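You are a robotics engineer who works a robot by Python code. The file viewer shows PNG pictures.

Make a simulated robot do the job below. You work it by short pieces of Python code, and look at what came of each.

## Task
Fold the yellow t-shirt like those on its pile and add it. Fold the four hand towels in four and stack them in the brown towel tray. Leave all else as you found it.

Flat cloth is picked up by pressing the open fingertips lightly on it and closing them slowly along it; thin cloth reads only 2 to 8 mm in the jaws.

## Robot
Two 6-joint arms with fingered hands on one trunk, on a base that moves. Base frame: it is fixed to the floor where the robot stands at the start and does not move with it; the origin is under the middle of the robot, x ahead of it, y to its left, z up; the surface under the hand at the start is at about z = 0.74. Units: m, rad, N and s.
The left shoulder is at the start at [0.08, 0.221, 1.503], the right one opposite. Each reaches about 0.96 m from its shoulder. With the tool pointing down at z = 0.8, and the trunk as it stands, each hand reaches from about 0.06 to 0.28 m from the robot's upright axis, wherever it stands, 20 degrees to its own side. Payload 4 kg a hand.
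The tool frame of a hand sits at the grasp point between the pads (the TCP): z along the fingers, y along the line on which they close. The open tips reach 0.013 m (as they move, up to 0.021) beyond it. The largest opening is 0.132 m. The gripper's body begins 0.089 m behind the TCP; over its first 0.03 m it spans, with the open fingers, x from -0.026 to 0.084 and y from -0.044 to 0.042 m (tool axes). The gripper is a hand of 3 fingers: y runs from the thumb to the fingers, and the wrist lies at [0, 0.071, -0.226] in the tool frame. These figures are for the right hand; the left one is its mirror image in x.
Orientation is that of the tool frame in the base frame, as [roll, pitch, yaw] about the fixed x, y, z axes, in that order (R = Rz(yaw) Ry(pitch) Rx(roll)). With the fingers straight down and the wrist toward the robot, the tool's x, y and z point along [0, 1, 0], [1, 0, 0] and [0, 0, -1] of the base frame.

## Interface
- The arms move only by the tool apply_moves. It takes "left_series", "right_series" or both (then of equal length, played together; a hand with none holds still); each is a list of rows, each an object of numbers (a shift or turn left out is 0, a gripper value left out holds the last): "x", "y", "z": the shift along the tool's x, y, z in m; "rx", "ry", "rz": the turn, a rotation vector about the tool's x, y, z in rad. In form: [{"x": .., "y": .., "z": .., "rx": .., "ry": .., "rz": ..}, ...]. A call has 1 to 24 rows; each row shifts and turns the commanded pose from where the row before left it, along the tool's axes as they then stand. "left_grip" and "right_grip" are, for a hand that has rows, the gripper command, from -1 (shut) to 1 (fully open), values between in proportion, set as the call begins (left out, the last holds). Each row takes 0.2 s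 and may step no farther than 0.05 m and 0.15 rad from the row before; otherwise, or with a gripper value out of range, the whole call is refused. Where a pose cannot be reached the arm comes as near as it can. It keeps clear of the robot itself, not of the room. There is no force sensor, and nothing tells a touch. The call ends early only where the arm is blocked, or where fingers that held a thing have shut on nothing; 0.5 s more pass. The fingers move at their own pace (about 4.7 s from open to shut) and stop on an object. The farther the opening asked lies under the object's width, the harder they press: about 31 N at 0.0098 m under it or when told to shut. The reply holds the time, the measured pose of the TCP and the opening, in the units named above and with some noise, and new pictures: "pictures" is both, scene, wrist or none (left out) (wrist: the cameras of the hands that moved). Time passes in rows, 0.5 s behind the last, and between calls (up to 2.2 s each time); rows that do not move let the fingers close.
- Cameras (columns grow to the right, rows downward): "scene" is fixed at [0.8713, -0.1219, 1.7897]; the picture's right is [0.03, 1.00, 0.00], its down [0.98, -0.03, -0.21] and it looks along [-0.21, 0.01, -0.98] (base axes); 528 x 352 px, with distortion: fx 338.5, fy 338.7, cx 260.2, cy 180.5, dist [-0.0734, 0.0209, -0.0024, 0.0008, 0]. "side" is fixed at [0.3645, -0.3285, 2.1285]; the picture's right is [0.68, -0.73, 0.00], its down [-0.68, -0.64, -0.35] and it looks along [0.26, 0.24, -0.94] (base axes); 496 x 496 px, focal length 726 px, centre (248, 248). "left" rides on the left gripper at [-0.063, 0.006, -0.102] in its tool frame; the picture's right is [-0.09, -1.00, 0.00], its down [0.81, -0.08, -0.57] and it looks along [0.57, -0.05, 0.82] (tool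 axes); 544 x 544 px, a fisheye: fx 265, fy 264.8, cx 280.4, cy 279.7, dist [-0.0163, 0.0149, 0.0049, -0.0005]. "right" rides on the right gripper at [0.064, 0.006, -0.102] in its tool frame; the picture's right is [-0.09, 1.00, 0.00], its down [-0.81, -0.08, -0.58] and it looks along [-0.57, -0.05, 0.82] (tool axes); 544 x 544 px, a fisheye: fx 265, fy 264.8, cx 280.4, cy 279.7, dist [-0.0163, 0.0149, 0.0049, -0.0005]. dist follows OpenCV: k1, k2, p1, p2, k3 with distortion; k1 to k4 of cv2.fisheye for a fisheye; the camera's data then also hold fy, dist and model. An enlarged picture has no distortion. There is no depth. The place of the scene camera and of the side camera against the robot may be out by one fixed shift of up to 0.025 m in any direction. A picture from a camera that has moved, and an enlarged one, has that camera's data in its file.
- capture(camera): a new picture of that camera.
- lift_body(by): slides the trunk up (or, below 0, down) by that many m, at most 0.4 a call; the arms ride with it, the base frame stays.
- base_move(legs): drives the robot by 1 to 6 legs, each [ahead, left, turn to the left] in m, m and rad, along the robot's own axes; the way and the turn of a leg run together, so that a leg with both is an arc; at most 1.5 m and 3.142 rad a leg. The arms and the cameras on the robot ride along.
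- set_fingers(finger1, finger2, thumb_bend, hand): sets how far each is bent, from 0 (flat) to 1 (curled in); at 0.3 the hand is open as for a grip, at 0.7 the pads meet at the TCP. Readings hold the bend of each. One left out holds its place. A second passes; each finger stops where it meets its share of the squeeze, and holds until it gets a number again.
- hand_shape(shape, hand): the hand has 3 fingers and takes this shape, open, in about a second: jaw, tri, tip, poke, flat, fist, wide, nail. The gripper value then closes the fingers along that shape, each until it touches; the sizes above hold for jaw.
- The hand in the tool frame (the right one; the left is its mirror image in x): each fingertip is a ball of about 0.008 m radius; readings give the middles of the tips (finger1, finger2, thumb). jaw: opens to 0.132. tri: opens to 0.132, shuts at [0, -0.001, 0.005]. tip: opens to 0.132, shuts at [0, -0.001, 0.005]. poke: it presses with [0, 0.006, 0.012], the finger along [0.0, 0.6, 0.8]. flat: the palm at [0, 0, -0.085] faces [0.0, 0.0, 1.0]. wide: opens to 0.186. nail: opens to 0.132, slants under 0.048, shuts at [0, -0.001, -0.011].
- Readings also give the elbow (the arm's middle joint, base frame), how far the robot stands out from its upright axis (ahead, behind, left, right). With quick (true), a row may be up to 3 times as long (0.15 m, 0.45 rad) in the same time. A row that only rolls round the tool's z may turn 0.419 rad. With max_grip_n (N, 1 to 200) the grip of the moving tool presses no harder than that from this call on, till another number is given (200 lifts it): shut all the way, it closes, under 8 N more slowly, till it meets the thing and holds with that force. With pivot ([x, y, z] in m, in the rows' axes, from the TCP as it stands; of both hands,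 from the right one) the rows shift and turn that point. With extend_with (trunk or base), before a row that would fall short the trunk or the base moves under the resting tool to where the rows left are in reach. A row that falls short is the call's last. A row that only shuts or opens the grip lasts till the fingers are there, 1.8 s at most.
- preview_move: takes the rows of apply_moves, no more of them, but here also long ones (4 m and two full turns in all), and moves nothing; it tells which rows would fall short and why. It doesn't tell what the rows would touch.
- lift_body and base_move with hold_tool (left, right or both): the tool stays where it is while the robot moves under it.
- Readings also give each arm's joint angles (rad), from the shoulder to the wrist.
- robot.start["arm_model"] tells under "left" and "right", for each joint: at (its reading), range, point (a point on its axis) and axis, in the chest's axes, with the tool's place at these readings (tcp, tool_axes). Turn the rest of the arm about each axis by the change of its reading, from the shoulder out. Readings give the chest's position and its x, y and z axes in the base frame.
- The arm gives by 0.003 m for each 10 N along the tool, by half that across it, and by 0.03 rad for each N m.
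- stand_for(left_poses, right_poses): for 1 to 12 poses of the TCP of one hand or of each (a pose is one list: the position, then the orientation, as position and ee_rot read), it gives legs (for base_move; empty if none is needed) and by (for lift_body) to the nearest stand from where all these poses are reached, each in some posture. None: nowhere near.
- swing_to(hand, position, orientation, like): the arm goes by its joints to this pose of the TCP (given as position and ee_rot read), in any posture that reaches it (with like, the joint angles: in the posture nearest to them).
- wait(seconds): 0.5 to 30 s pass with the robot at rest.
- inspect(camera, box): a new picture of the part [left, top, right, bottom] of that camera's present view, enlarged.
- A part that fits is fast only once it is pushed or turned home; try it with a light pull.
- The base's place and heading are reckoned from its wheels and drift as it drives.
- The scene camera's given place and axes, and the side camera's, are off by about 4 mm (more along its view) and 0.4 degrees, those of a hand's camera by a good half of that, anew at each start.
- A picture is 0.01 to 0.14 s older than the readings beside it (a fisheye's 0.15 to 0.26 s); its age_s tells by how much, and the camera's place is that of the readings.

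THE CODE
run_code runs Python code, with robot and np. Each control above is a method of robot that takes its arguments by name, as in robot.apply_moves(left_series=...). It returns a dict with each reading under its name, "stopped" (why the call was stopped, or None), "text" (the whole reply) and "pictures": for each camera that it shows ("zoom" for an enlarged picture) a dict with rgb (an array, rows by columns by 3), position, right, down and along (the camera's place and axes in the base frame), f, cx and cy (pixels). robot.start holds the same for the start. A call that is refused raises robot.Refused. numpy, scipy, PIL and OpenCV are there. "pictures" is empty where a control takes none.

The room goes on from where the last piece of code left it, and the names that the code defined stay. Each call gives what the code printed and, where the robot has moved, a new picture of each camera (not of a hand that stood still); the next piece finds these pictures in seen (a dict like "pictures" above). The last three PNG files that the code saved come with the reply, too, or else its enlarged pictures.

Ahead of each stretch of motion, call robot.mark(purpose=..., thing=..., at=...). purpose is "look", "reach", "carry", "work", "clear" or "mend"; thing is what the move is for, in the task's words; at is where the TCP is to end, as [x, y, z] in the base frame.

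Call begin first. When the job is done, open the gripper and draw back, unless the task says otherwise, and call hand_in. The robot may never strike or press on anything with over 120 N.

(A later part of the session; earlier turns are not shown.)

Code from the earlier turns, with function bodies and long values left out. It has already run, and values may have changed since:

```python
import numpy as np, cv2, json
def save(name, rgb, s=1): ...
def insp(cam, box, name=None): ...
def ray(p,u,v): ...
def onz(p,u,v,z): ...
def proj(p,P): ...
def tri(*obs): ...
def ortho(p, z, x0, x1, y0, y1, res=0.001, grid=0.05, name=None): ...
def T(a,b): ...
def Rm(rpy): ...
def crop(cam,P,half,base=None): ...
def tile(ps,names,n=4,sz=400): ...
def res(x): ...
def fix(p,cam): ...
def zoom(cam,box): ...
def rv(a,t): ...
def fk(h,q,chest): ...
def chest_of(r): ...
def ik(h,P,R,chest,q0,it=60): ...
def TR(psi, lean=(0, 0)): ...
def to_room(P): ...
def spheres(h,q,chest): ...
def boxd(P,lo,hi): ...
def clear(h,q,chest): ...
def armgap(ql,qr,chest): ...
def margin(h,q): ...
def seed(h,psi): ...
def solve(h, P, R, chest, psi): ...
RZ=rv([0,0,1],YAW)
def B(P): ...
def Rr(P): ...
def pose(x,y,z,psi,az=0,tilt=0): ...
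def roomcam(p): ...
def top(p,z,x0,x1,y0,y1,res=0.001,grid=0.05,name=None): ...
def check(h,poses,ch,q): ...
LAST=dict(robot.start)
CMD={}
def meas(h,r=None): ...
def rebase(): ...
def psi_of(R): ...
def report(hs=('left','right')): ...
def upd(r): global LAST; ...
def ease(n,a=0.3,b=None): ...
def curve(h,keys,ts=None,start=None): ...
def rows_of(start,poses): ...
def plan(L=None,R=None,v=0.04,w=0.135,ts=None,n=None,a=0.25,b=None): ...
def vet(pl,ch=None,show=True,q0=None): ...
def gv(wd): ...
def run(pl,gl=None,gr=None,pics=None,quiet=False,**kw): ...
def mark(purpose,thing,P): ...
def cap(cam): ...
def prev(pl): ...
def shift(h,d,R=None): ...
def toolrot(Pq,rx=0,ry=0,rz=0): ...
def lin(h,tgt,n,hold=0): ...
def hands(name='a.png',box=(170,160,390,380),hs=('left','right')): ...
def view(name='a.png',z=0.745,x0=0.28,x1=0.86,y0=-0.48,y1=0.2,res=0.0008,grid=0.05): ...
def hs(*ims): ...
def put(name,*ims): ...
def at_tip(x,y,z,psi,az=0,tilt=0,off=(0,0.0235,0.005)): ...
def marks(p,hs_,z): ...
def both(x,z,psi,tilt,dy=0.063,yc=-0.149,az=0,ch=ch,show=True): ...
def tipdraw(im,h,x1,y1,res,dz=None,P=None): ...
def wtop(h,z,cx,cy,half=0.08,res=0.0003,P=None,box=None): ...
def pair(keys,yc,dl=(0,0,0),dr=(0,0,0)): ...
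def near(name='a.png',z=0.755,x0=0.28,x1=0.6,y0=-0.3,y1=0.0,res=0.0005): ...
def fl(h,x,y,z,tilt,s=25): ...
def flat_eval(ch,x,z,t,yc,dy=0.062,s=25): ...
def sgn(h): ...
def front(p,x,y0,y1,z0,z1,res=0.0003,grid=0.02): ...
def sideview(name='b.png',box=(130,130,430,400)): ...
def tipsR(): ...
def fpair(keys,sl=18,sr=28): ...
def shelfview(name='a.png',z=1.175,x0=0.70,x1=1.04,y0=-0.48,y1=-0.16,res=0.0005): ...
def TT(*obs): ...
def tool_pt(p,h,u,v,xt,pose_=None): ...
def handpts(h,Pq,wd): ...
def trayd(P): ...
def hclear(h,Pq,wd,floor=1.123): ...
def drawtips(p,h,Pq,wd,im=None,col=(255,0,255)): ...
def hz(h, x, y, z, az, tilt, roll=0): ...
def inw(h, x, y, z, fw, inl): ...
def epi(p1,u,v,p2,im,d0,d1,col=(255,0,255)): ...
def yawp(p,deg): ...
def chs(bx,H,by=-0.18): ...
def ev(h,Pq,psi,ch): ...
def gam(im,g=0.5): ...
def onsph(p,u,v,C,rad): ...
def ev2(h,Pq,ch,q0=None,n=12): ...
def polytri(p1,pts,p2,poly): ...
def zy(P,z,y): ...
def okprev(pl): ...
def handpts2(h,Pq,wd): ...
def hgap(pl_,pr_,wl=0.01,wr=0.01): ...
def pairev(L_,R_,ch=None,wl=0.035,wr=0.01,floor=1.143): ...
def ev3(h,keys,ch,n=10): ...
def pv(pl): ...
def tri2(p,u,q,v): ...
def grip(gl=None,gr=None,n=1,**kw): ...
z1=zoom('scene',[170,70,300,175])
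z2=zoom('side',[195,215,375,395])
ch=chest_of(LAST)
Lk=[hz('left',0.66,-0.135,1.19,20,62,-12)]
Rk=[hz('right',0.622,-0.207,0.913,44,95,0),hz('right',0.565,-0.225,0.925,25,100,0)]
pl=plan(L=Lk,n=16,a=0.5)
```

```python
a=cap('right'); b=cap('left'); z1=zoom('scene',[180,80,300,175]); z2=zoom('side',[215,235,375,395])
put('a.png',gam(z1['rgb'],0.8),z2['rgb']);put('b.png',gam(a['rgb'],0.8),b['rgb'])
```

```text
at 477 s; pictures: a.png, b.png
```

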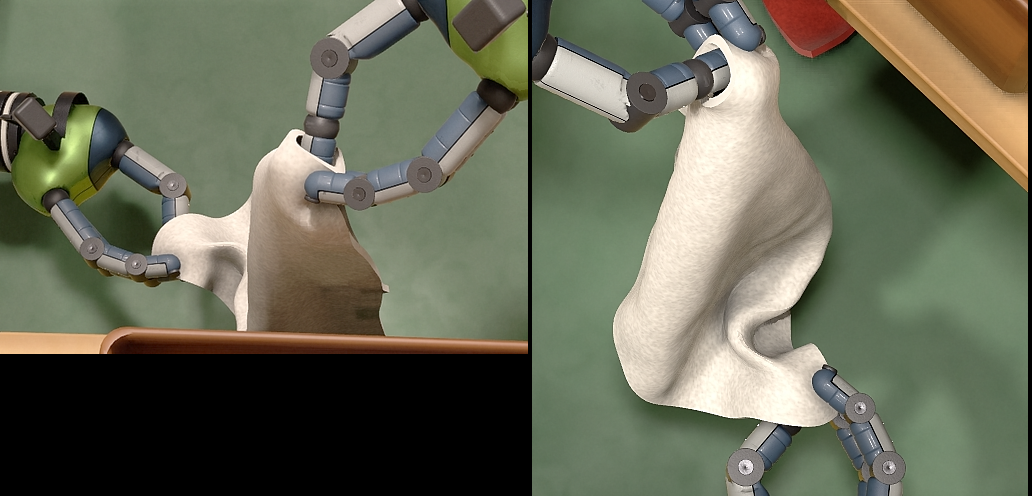

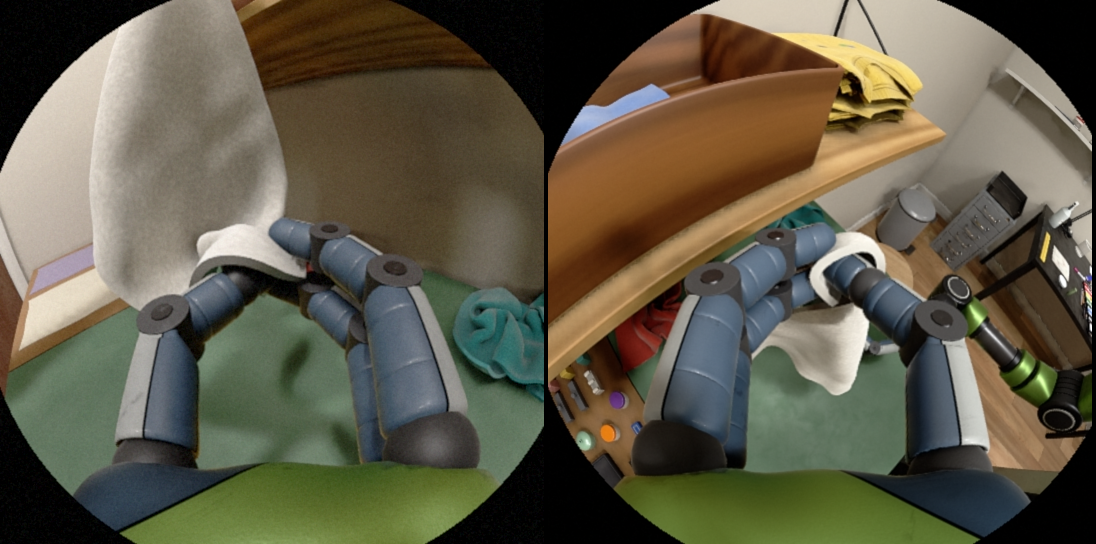

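```python
def pad(pl):
    N=max(len(v) for v in pl.values())
    return {h:list(v)+[v[-1]]*(N-len(v)) for h,v in pl.items()}
pl=pad(pl);assert okprev(pl)
mark('mend','white hand towel',Rk[-1][0])
r=run(pl,gr=0.045)
a=cap('right'); b=cap('left'); z1=zoom('scene',[180,80,300,175]); z2=zoom('side',[215,235,375,395])
put('a.png',gam(z1['rgb'],0.8),z2['rgb'])
```

```text
left [ 0.6605 -0.1358  1.1903] psi 116 err mm [ 0.5 -0.8  0.3] rot [ 0.002 -0.001 -0.001] w 0.0 [0.71, 0.7, 0.7] tipz [1.1976 1.1765 1.1888]
right [ 0.5645 -0.225   0.9263] psi -65 err mm [-0.5  0.   1.3] rot [-0.002  0.001  0.003] w 0.0456 [0.56, 0.56, 0.56] tipz [0.9387 0.9143 0.9266]
t 481.2 chest [0.0975, -0.1807, 1.3733] stopped None
at 482 s; pictures: scene, right, left, side, a.png
```

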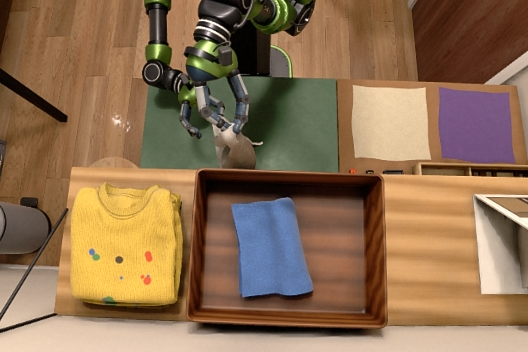

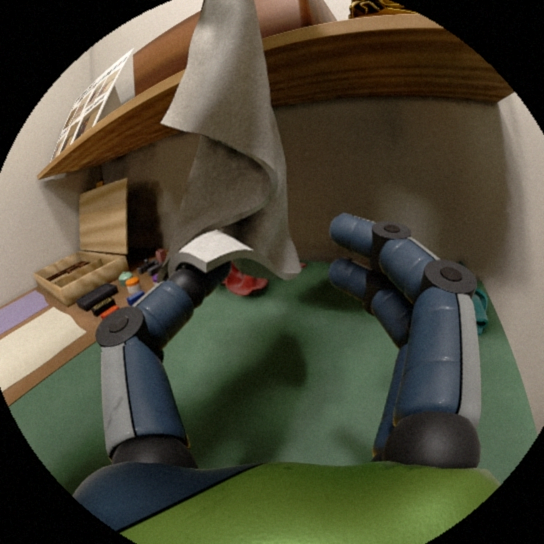

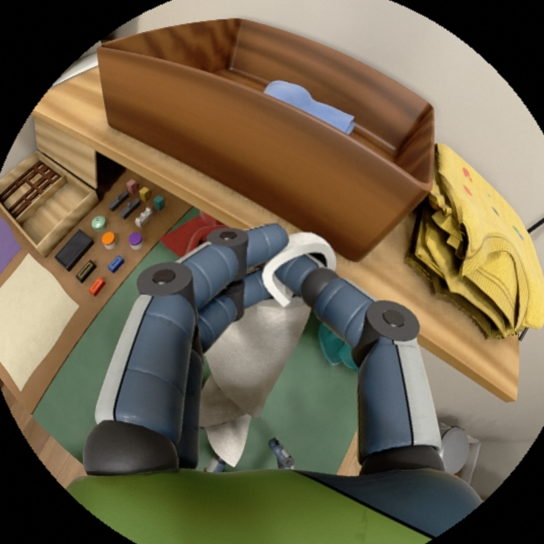

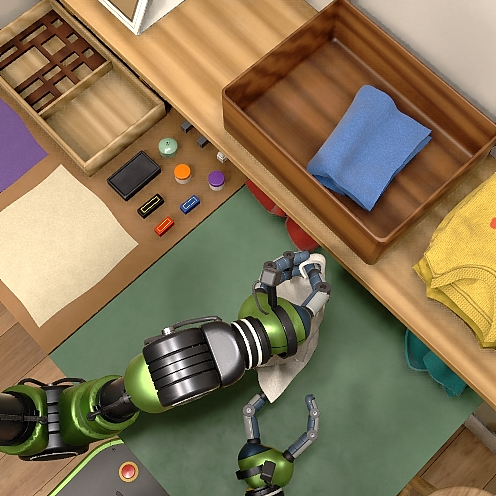

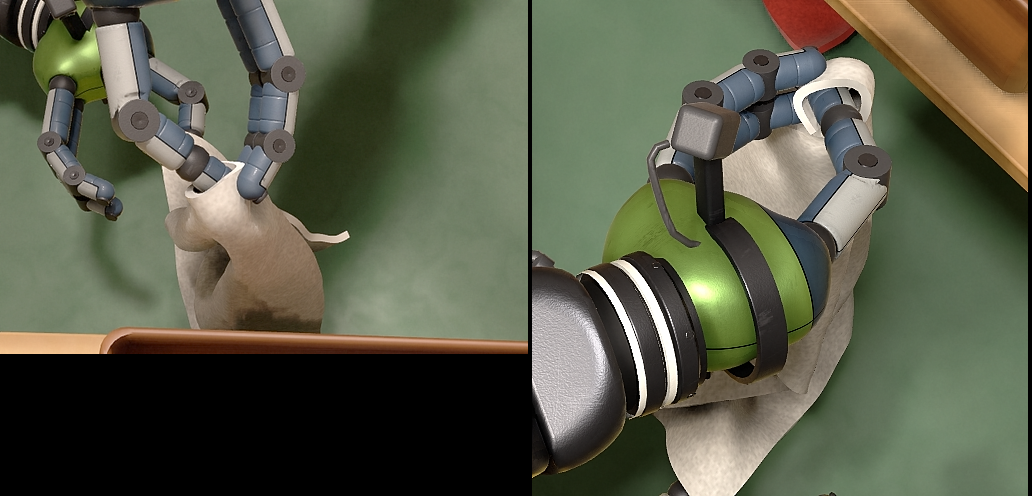

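```python
Rk=[hz('right',0.55,-0.25,0.905,25,102,0),hz('right',0.545,-0.26,0.925,25,104,0)]
pl=plan(R=Rk,n=4);vet(pl);assert okprev(pl)
mark('mend','white hand towel',Rk[-1][0])
r=run(pl,quiet=True)
```

```text
right N 4 maxerr 0.000@1 margin 0.64@3 clear 0.051 table @1 q [ 0.19 -0.44  1.68  1.84 -1.37 -0.55]
armgap 0.200@0
at 483 s; pictures: scene, right, side
```

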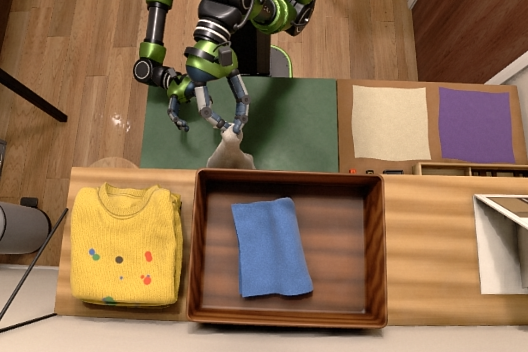

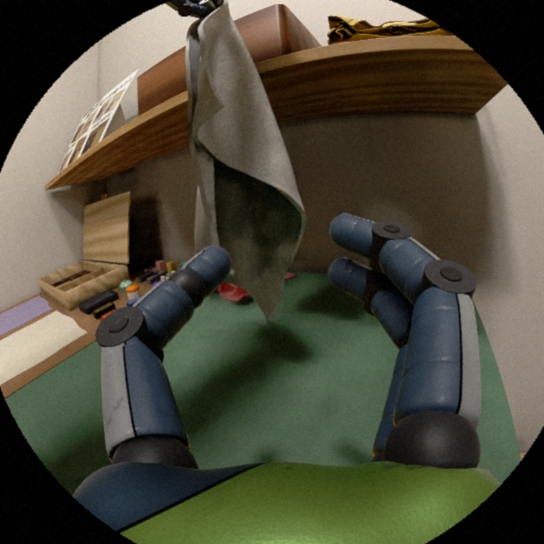

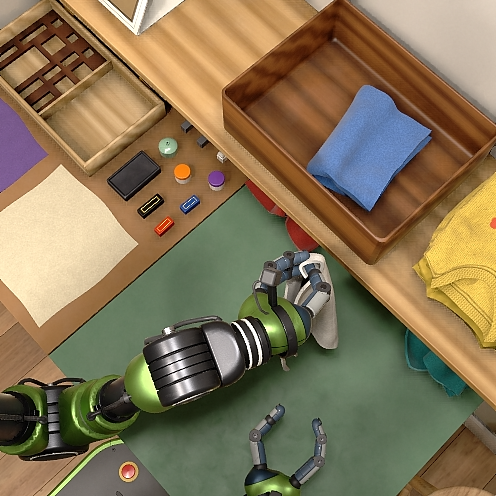

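```python
a=insp('right',[130,10,350,230]); b=insp('left',[180,280,380,480]); z2=zoom('side',[255,300,345,390]); z1=zoom('scene',[195,110,275,175])
put('a.png',gam(a['rgb'],0.6),gam(b['rgb'],0.8));put('b.png',z1['rgb'],z2['rgb'])
```

```text
at 487 s; pictures: a.png, b.png
```

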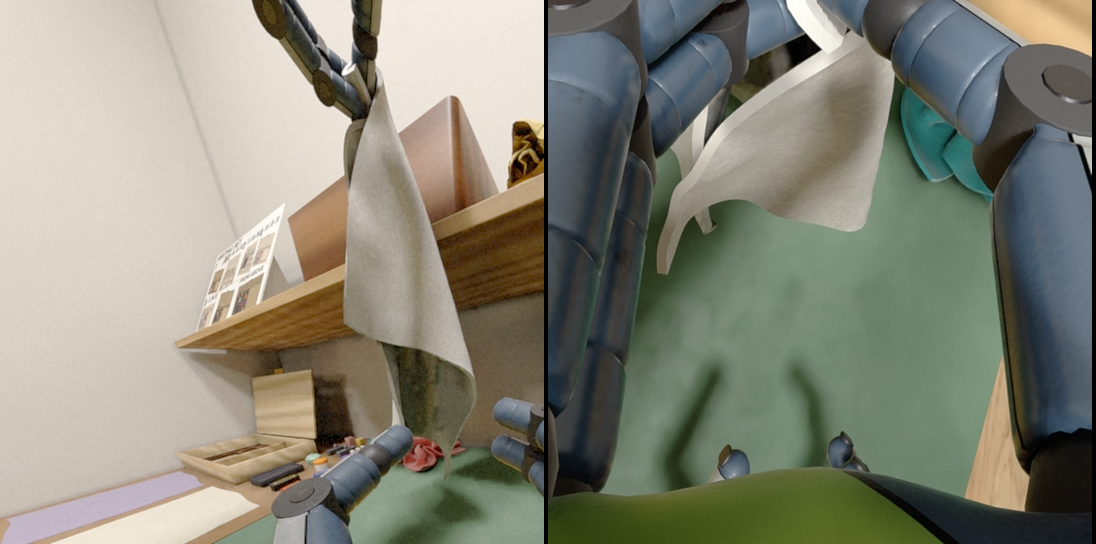

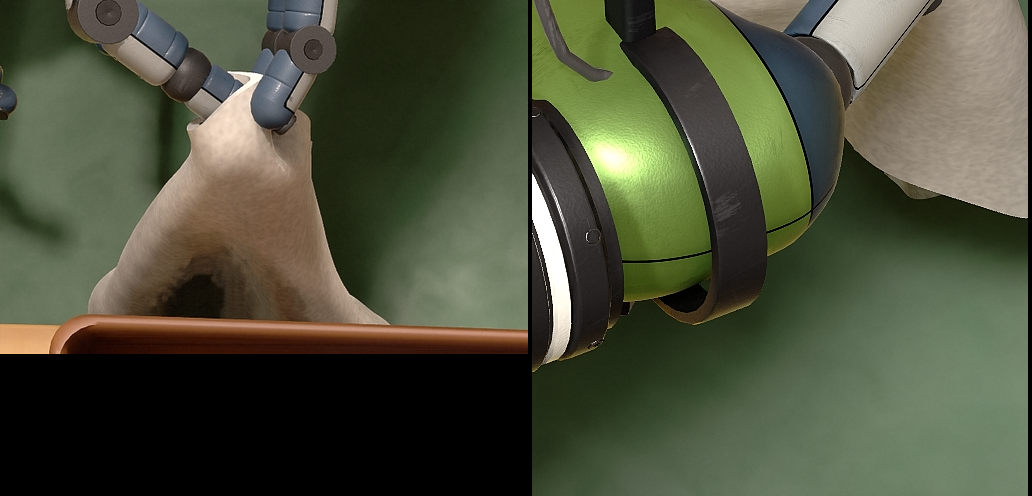

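```python
print(tri2(a,(345,322),b,(115,272)))
a=insp('right',[130,10,350,230]); b=insp('left',[180,280,380,480])
put('a.png',gam(a['rgb'],0.6),gam(b['rgb'],0.8))
```

```text
(array([ 0.5918, -0.1425,  1.01  ]), np.float64(0.0034255832931732767))
at 490 s; pictures: a.png
```

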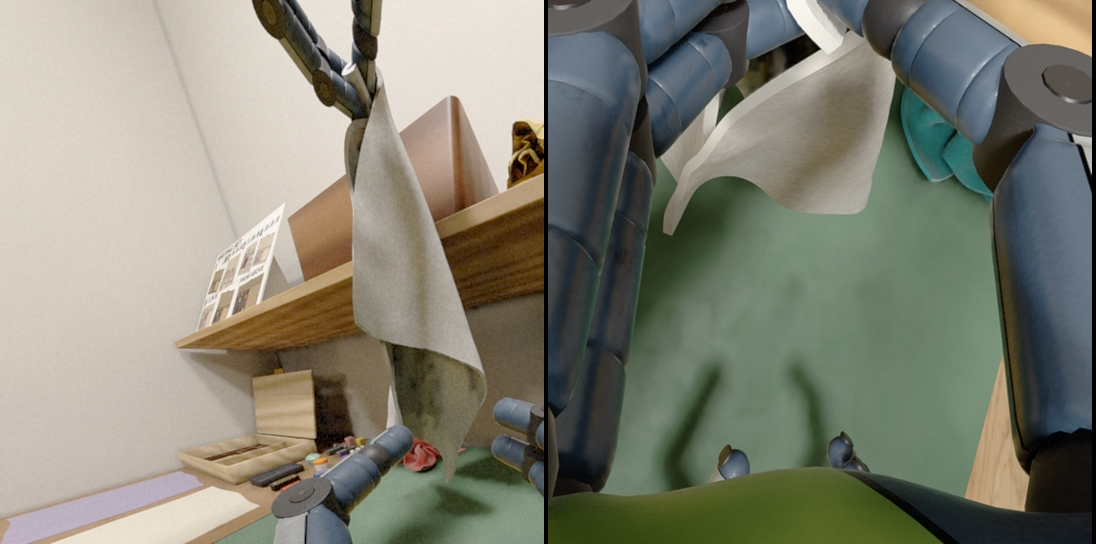

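```python
print(tri2(a,(353,324),b,(121,232)))
ch=chest_of(LAST)
for az,tilt,roll in[(15,105,0),(20,108,0),(10,105,0),(15,112,-10)]:
    G=hz('right',0.617,-0.146,1.012,az,tilt,roll);pre=(G[0]-0.05*G[1][:,2],G[1])
    pl=plan(R=[pre,G]);print(az,tilt,roll,ev3('right',[pre],ch,n=6),'|',ev3('right',[pre,G],ch,n=6),pv(pl)[:80])
```

```text
(array([ 0.6067, -0.1351,  1.0116]), np.float64(0.003610767355526605))
15 105 0 e0.000 m0.68 (path 0.68) c0.133 q[ 1.89  2.18 -0.55 -0.76] | e0.000 m0.72 (path 0.68) c0.145 q[ 1.84  2.03 -0.55 -0.59] ok
20 108 0 e0.000 m0.74 (path 0.70) c0.119 q[ 1.83  2.1  -0.76 -0.7 ] | e0.000 m0.77 (path 0.70) c0.133 q[ 1.79  2.02 -0.73 -0.59] ok
10 105 0 e0.000 m0.40 (path 0.40) c0.137 q[ 1.88  2.46 -0.4  -1.05] | e0.000 m0.66 (path 0.40) c0.146 q[ 1.84  2.21 -0.41 -0.78] ok
15 112 -10 e0.000 m0.62 (path 0.62) c0.114 q[ 1.81  2.24 -0.56 -1.04] | e0.000 m0.78 (path 0.62) c0.130 q[ 1.79  2.08 -0.55 -0.86] ok
at 493 s; pictures: scene, side
```

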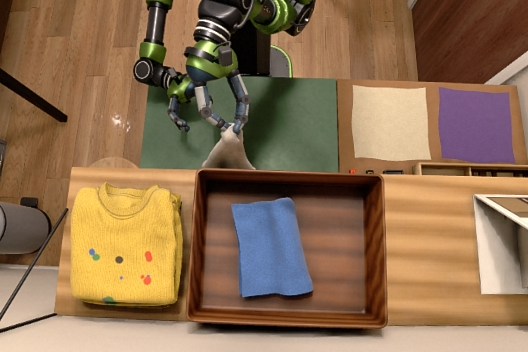

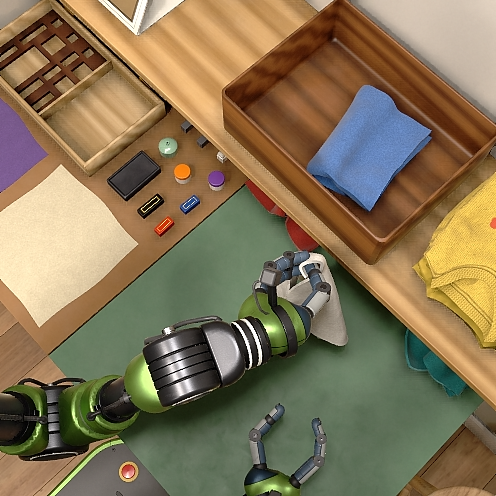

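```python
G=hz('right',0.617,-0.143,1.018,16,106,0);pre=(G[0]-0.04*G[1][:,2],G[1])
pl=plan(R=[hz('right',0.555,-0.19,0.975,20,105,0),pre]);assert okprev(pl)
mark('mend','white hand towel corner',pre[0])
r=run(pl)
a=insp('right',[170,110,390,330]); b=insp('left',[180,280,380,480])
put('a.png',gam(a['rgb'],0.6),gam(b['rgb'],0.8))
```

```text
right [ 0.5791 -0.1528  1.0083] psi -74 err mm [-1.   0.7  1.3] rot [ 0.003 -0.003  0.002] w 0.0456 [0.56, 0.56, 0.56] tipz [1.0208 0.997  1.0091]
t 496.1 chest [0.0975, -0.1807, 1.3733] stopped None
at 497 s; pictures: scene, right, side, a.png
```

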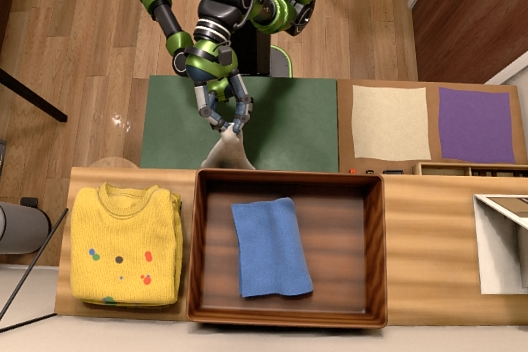

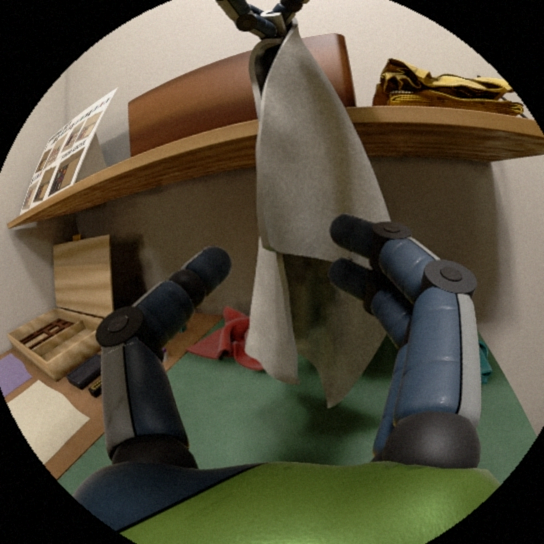

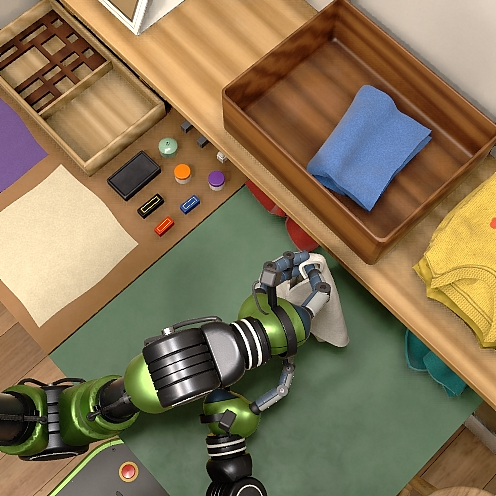

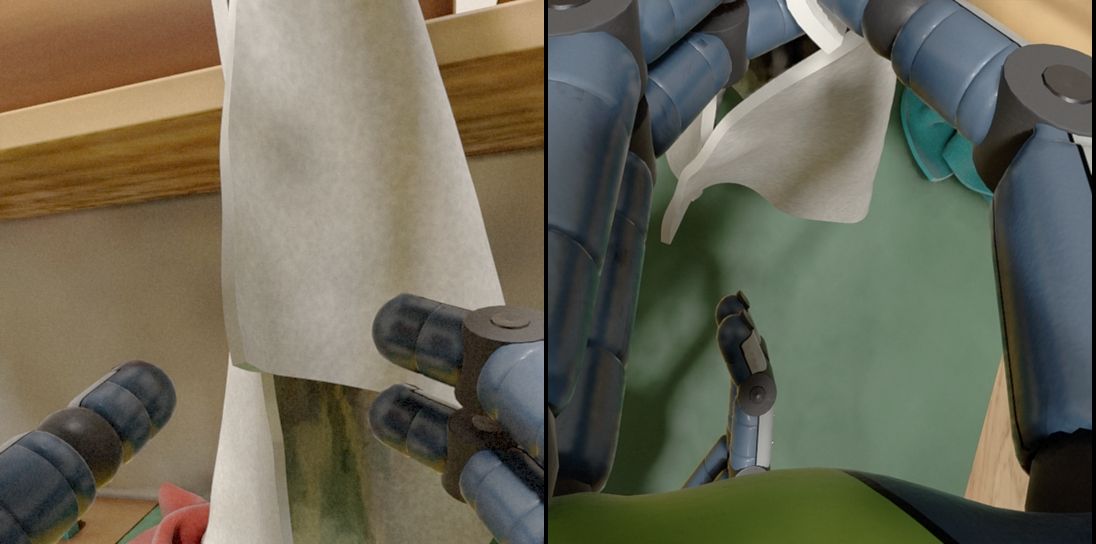

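```python
a2=insp('right',[170,110,390,330]); b2=insp('left',[180,280,380,480])
put('a.png',gam(a2['rgb'],0.6),gam(b2['rgb'],0.8))
XB,e=tri2(a,(237,364),b,(118,241));print(XB,e)
print(polytri(b,[(130,205),(150,172)],a,[(237,364),(230,300),(227,200),(228,100),(232,0)]))
print(polytri(b,[(140,203),(175,184),(210,193)],a,[(237,364),(280,375),(340,385),(400,393),(480,410)]))
```

```text
[ 0.6032 -0.1363  1.012 ] 0.0023446575434988345
(130, 205) [ 0.6147 -0.1344  1.0655] 0.0 [227. 158.]
(150, 172) [ 0.6245 -0.1347  1.0937] 0.0 [230.  46.]
[[ 0.6147 -0.1344  1.0655]
 [ 0.6245 -0.1347  1.0937]]
(140, 203) [ 0.6228 -0.1365  1.0051] 0.0001 [266. 371.]
(175, 184) [ 0.6399 -0.1465  0.9977] 0.0002 [310. 380.]
(210, 193) [ 0.6461 -0.1651  0.9928] 0.0001 [368. 389.]
[[ 0.6228 -0.1365  1.0051]
 [ 0.6399 -0.1465  0.9977]
 [ 0.6461 -0.1651  0.9928]]
at 497 s; pictures: a.png
```

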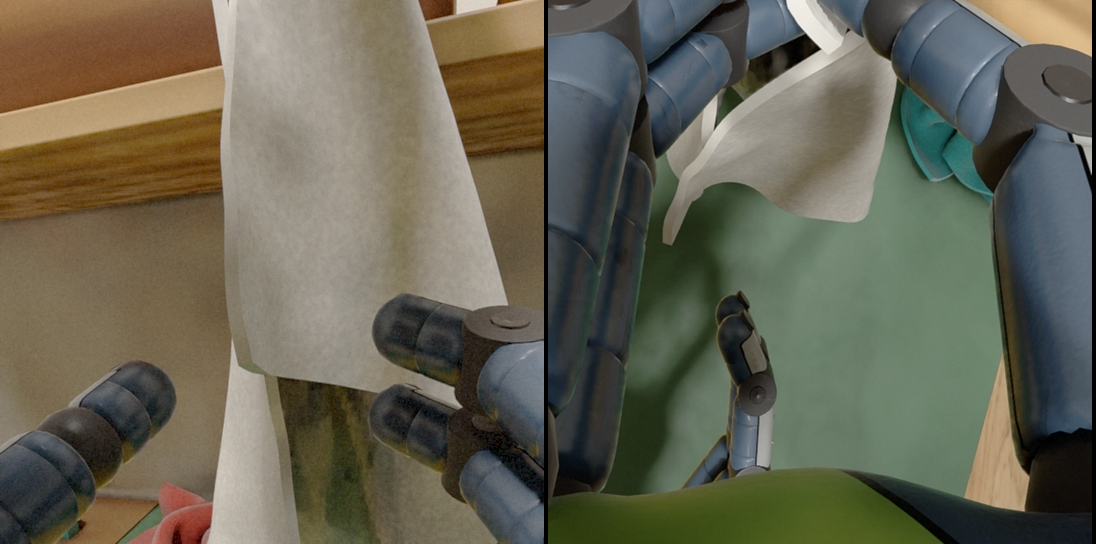

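```python
G=hz('right',0.619,-0.139,1.0215,14,108,0)
pl=plan(R=[G],n=4);assert okprev(pl)
mark('mend','white hand towel corner',G[0])
r=run(pl,gr=0.03,quiet=True)
a=insp('right',[170,150,390,370]); b=insp('left',[180,280,380,480])
put('a.png',gam(a['rgb'],0.6),gam(b['rgb'],0.8))
```

```text
at 499 s; pictures: scene, right, side, a.png
```

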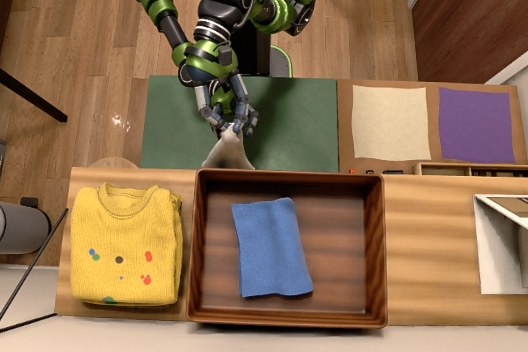

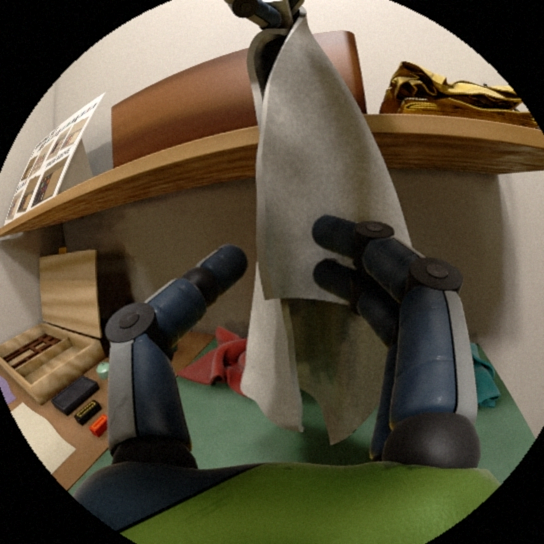

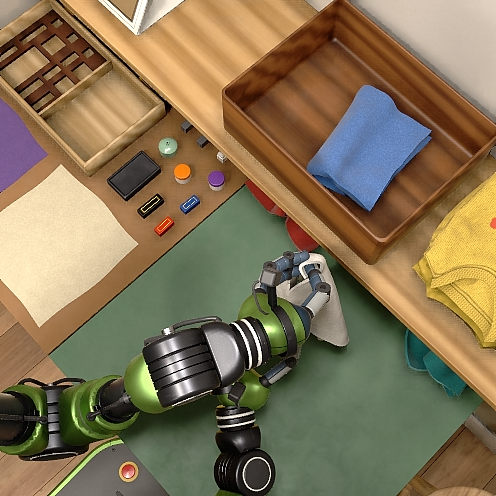

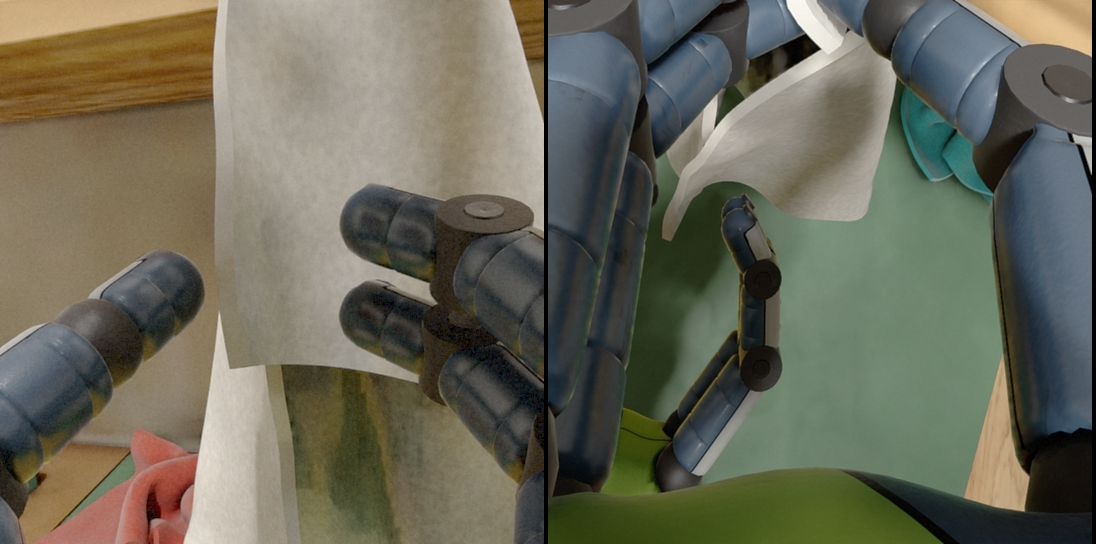

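```python
r=grip(gr=0.0)
Lk=[hz('left',0.66,-0.10,1.15,-12,64,-22),inw('left',0.655,-0.076,1.095,63,30)]
Rk=[hz('right',0.63,-0.225,1.04,26,90,10),inw('right',0.655,-0.284,1.095,63,30)]
pl=plan(L=Lk,R=Rk,ts=[1,2],a=0.35);Q=vet(pl);print(pv(pl))
print([hgap(a_,b_,0.01,0.01) for a_,b_ in zip(pl['left'],pl['right'])])
print([round(float(np.linalg.norm(a_[0]-b_[0])),3) for a_,b_ in zip(pl['left'],pl['right'])])
```

```text
right [ 0.6181 -0.1384  1.023 ] psi -76 err mm [-0.9  0.6  1.5] rot [-0.004  0.     0.007] w 0.0 [0.72, 0.71, 0.7] tipz [1.0358 1.0125 1.0236]
t 500.8 chest [0.0979, -0.1806, 1.3733] stopped None
left N 12 maxerr 0.000@4 margin 0.13@3 clear 0.079 shelf @11 q [ 0.09  0.02  2.17  1.34 -1.52  1.09]
right N 12 maxerr 0.000@4 margin 0.34@11 clear 0.079 shelf @11 q [ 0.26 -0.03  2.23  1.38 -1.58  1.08]
armgap 0.117@0
ok
[0.13, 0.125, 0.119, 0.123, 0.132, 0.134, 0.131, 0.129, 0.135, 0.144, 0.151, 0.154]
[0.173, 0.17, 0.167, 0.165, 0.165, 0.169, 0.175, 0.183, 0.192, 0.201, 0.206, 0.208]
at 501 s; pictures: scene, right, side
```

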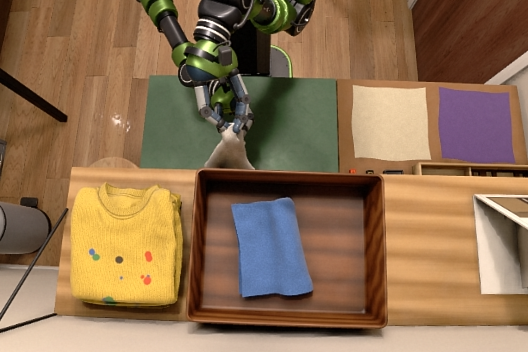

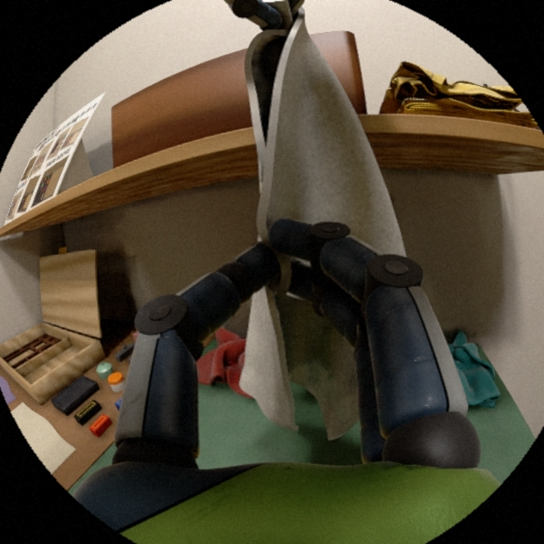

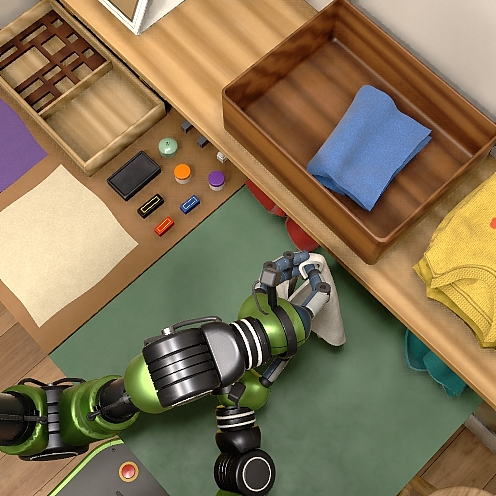

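```python
Lk=[hz('left',0.66,-0.10,1.16,-12,64,-22),inw('left',0.655,-0.079,1.10,63,30)]
Rk=[hz('right',0.63,-0.225,1.06,26,90,10),inw('right',0.655,-0.281,1.10,63,30)]
pl=plan(L=Lk,R=Rk,ts=[1,2],a=0.45,n=15);assert okprev(pl)
mark('work','white hand towel',Lk[-1][0])
r=run(pl)
z1=zoom('scene',[160,80,290,175]); z2=zoom('side',[215,215,415,415])
put('a.png',gam(z1['rgb'],0.8),z2['rgb'])
```

```text
left [ 0.6549 -0.0794  1.1004] psi 63 err mm [-0.1 -0.4  0.4] rot [0.001 0.002 0.001] w 0.0 [0.71, 0.71, 0.7] tipz [1.1083 1.0864 1.0998]
right [ 0.6539 -0.2804  1.1017] psi -63 err mm [-1.1  0.6  1.7] rot [-0. -0.  0.] w 0.0 [0.72, 0.71, 0.7] tipz [1.1097 1.0867 1.1011]
t 504.6 chest [0.0984, -0.1802, 1.3733] stopped None
at 506 s; pictures: scene, right, left, side, a.png
```

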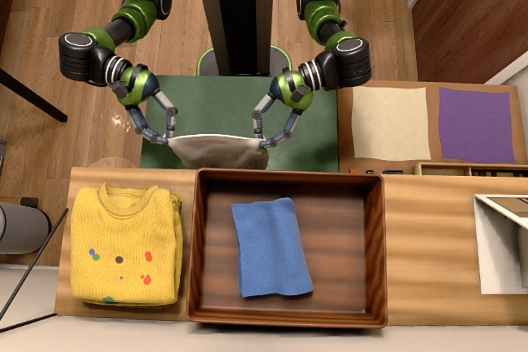

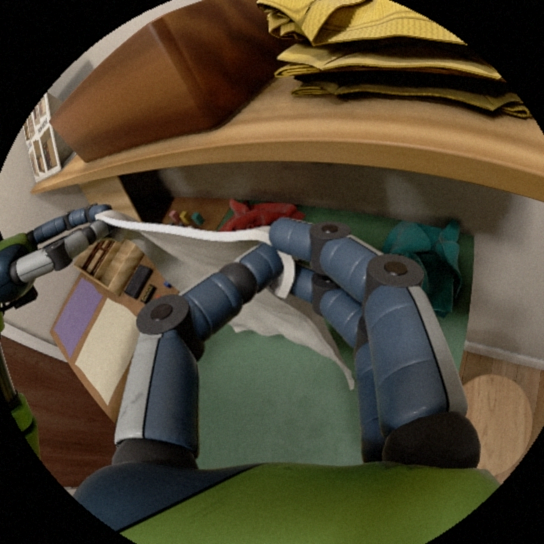

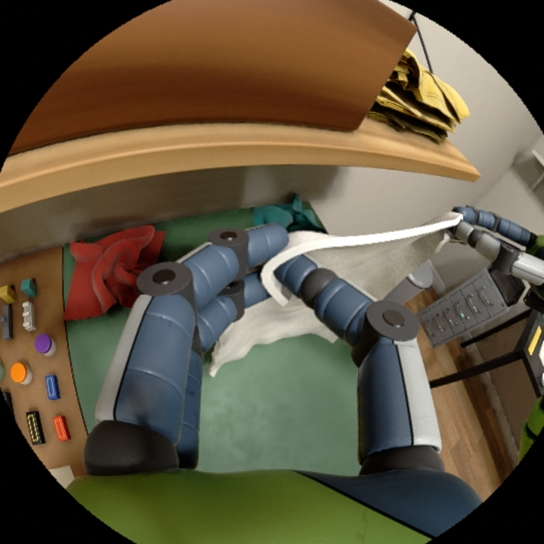

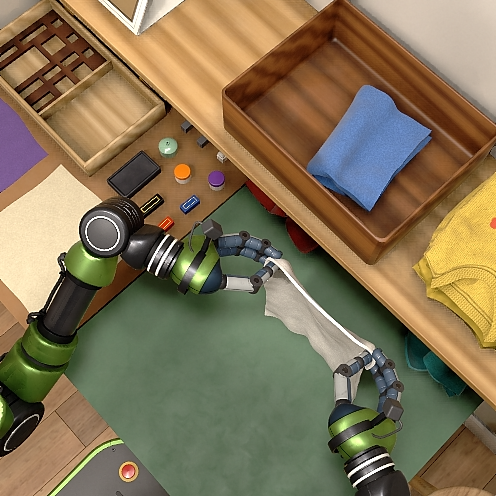

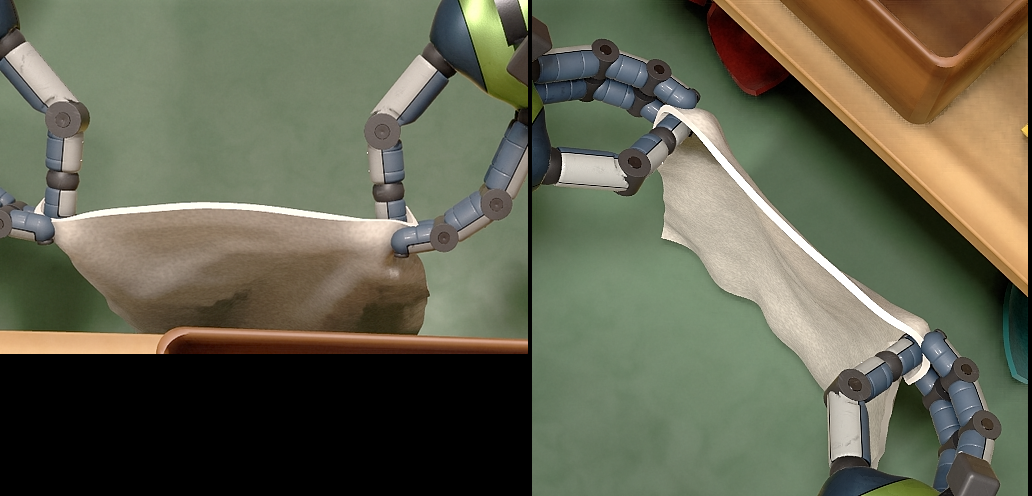

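```python
a=insp('right',[200,260,380,440]); b=insp('left',[180,260,380,460])
put('a.png',gam(a['rgb'],0.7),gam(b['rgb'],0.7))
im1=top(a,0.785,0.56,0.74,-0.36,0.0,0.0006,0.05);im2=top(b,0.785,0.56,0.74,-0.36,0.0,0.0006,0.05)
put('b.png',im1,im2)
```

```text
at 507 s; pictures: a.png, b.png
```

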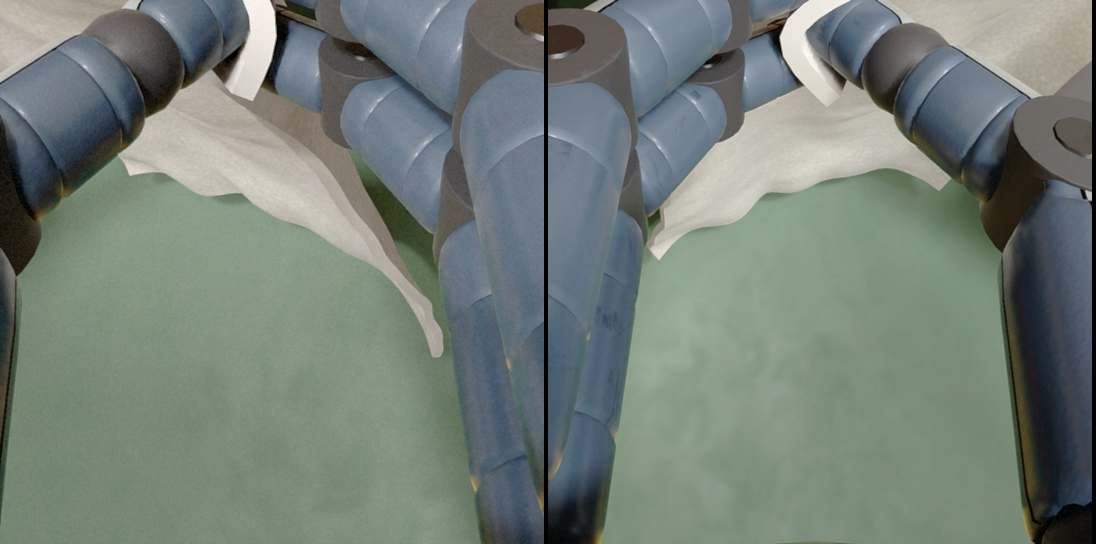

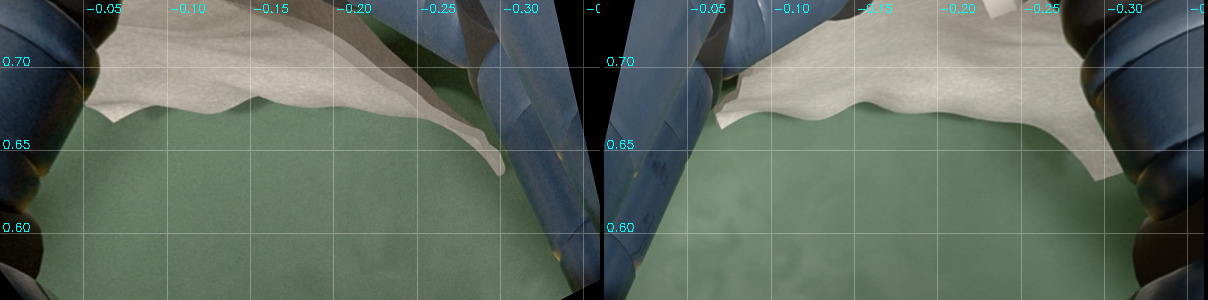

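```python
def two(keys,yc=-0.18,half=0.102):
    return dict(L=[inw('left',x,yc+half,z,fw,il) for x,z,fw,il in keys],R=[inw('right',x,yc-half,z,fw,il) for x,z,fw,il in keys])
ks=[(0.652,1.060,61,30),(0.612,1.040,56,30),(0.555,0.975,43,30),(0.488,0.90,20,33),(0.468,0.868,10,35)]
pl=plan(**two(ks),v=0.022,a=0.2);Q=vet(pl);assert okprev(pl)
mark('work','white hand towel',pl['left'][-1][0])
r=run(pl)
zs,zc=near('a.png',0.747,0.42,0.72,-0.35,-0.01,0.0007)
```

```text
left N 24 maxerr 0.000@2 margin 0.24@23 clear 0.079 shelf @0 q [ 0.16 -0.28  1.98  1.33 -1.76  1.48]
right N 24 maxerr 0.000@2 margin 0.16@23 clear 0.079 shelf @0 q [ 0.36 -0.32  2.01  1.34 -1.85  1.45]
armgap 0.183@0
left [ 0.469  -0.08    0.8675] psi 83 err mm [ 1.  -2.  -0.5] rot [ 0.003 -0.002 -0.   ] w 0.0 [0.71, 0.71, 0.7] tipz [0.8631 0.8579 0.8668]
right [ 0.4681 -0.2809  0.8694] psi -83 err mm [0.1 1.1 1.4] rot [-0.001 -0.001 -0.001] w 0.0 [0.72, 0.72, 0.7] tipz [0.8655 0.8611 0.8693]
t 513.2 chest [0.0971, -0.1801, 1.3733] stopped None
at 513 s; pictures: scene, right, left, side, a.png
```

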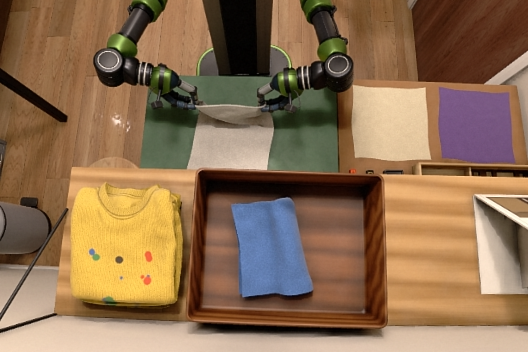

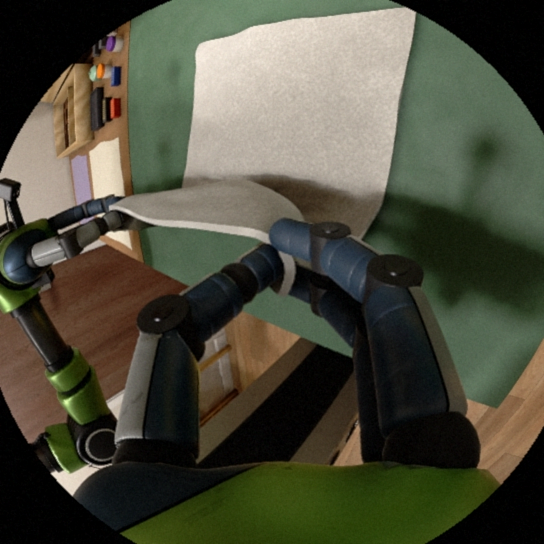

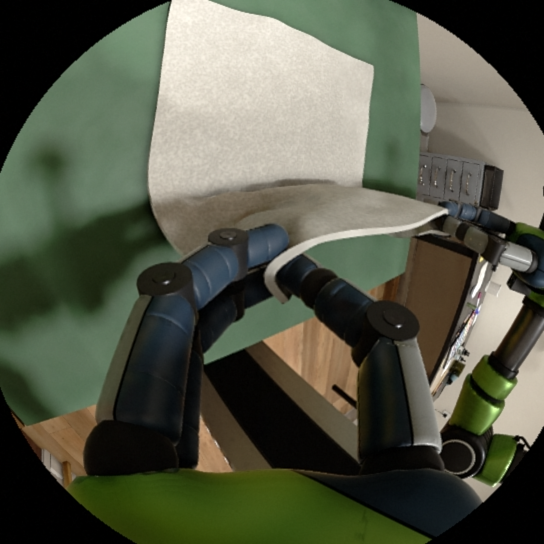

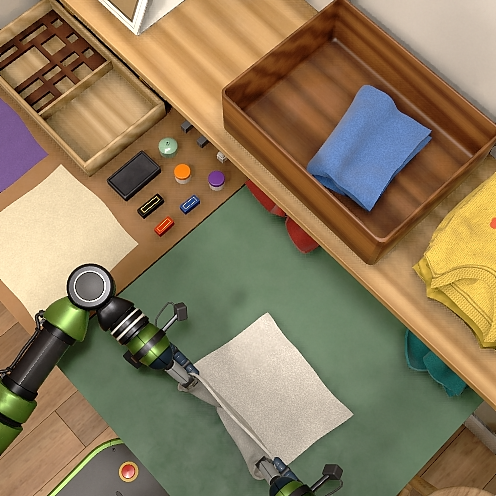

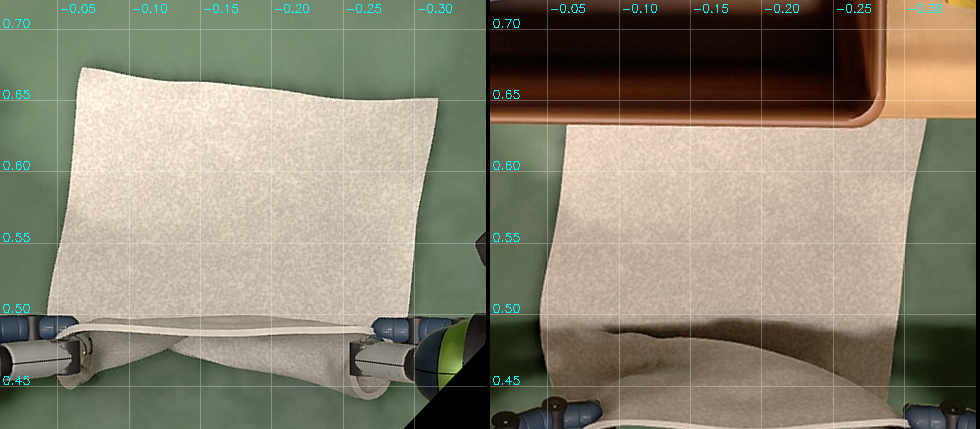

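```python
def two2(keys):
    L=[];R=[]
    for x,yc,z,fw,il,yaw,half in keys:
        s,c=np.sin(np.radians(yaw)),np.cos(np.radians(yaw))
        L.append(yawp(inw('left',x-s*half,yc+c*half,z,fw,il),yaw));R.append(yawp(inw('right',x+s*half,yc-c*half,z,fw,il),yaw))
    return dict(L=L,R=R)
ks=[(0.505,-0.178,0.828,10,37,-3,0.103),(0.56,-0.182,0.795,10,39,-5,0.104),(0.60,-0.186,0.785,8,40,-5,0.105)]
pl=plan(**two2(ks),v=0.022,a=0.25);Q=vet(pl);assert okprev(pl)
mark('work','white hand towel',pl['left'][-1][0])
r=run(pl)
zs,zc=near('a.png',0.749,0.42,0.72,-0.35,-0.01,0.0007)
```

```text
left N 11 maxerr 0.000@0 margin 0.22@4 clear 0.046 table @10 q [ 0.1   0.21  1.16  1.35 -1.75  1.2 ]
right N 11 maxerr 0.000@1 margin 0.16@0 clear 0.046 table @10 q [ 0.31  0.01  1.41  1.38 -1.69  1.26]
armgap 0.196@0
left [ 0.6107 -0.0833  0.7847] psi 78 err mm [ 1.6 -1.9 -0.3] rot [ 0.003 -0.004  0.003] w 0.0 [0.71, 0.71, 0.7] tipz [0.7797 0.7754 0.7846]
right [ 0.5914 -0.2889  0.7864] psi -88 err mm [0.5 1.7 1.4] rot [-0.006 -0.007  0.003] w 0.0 [0.72, 0.72, 0.7] tipz [0.782  0.7784 0.7868]
t 516.1 chest [0.0986, -0.1802, 1.3733] stopped None
at 516 s; pictures: scene, right, left, side, a.png
```

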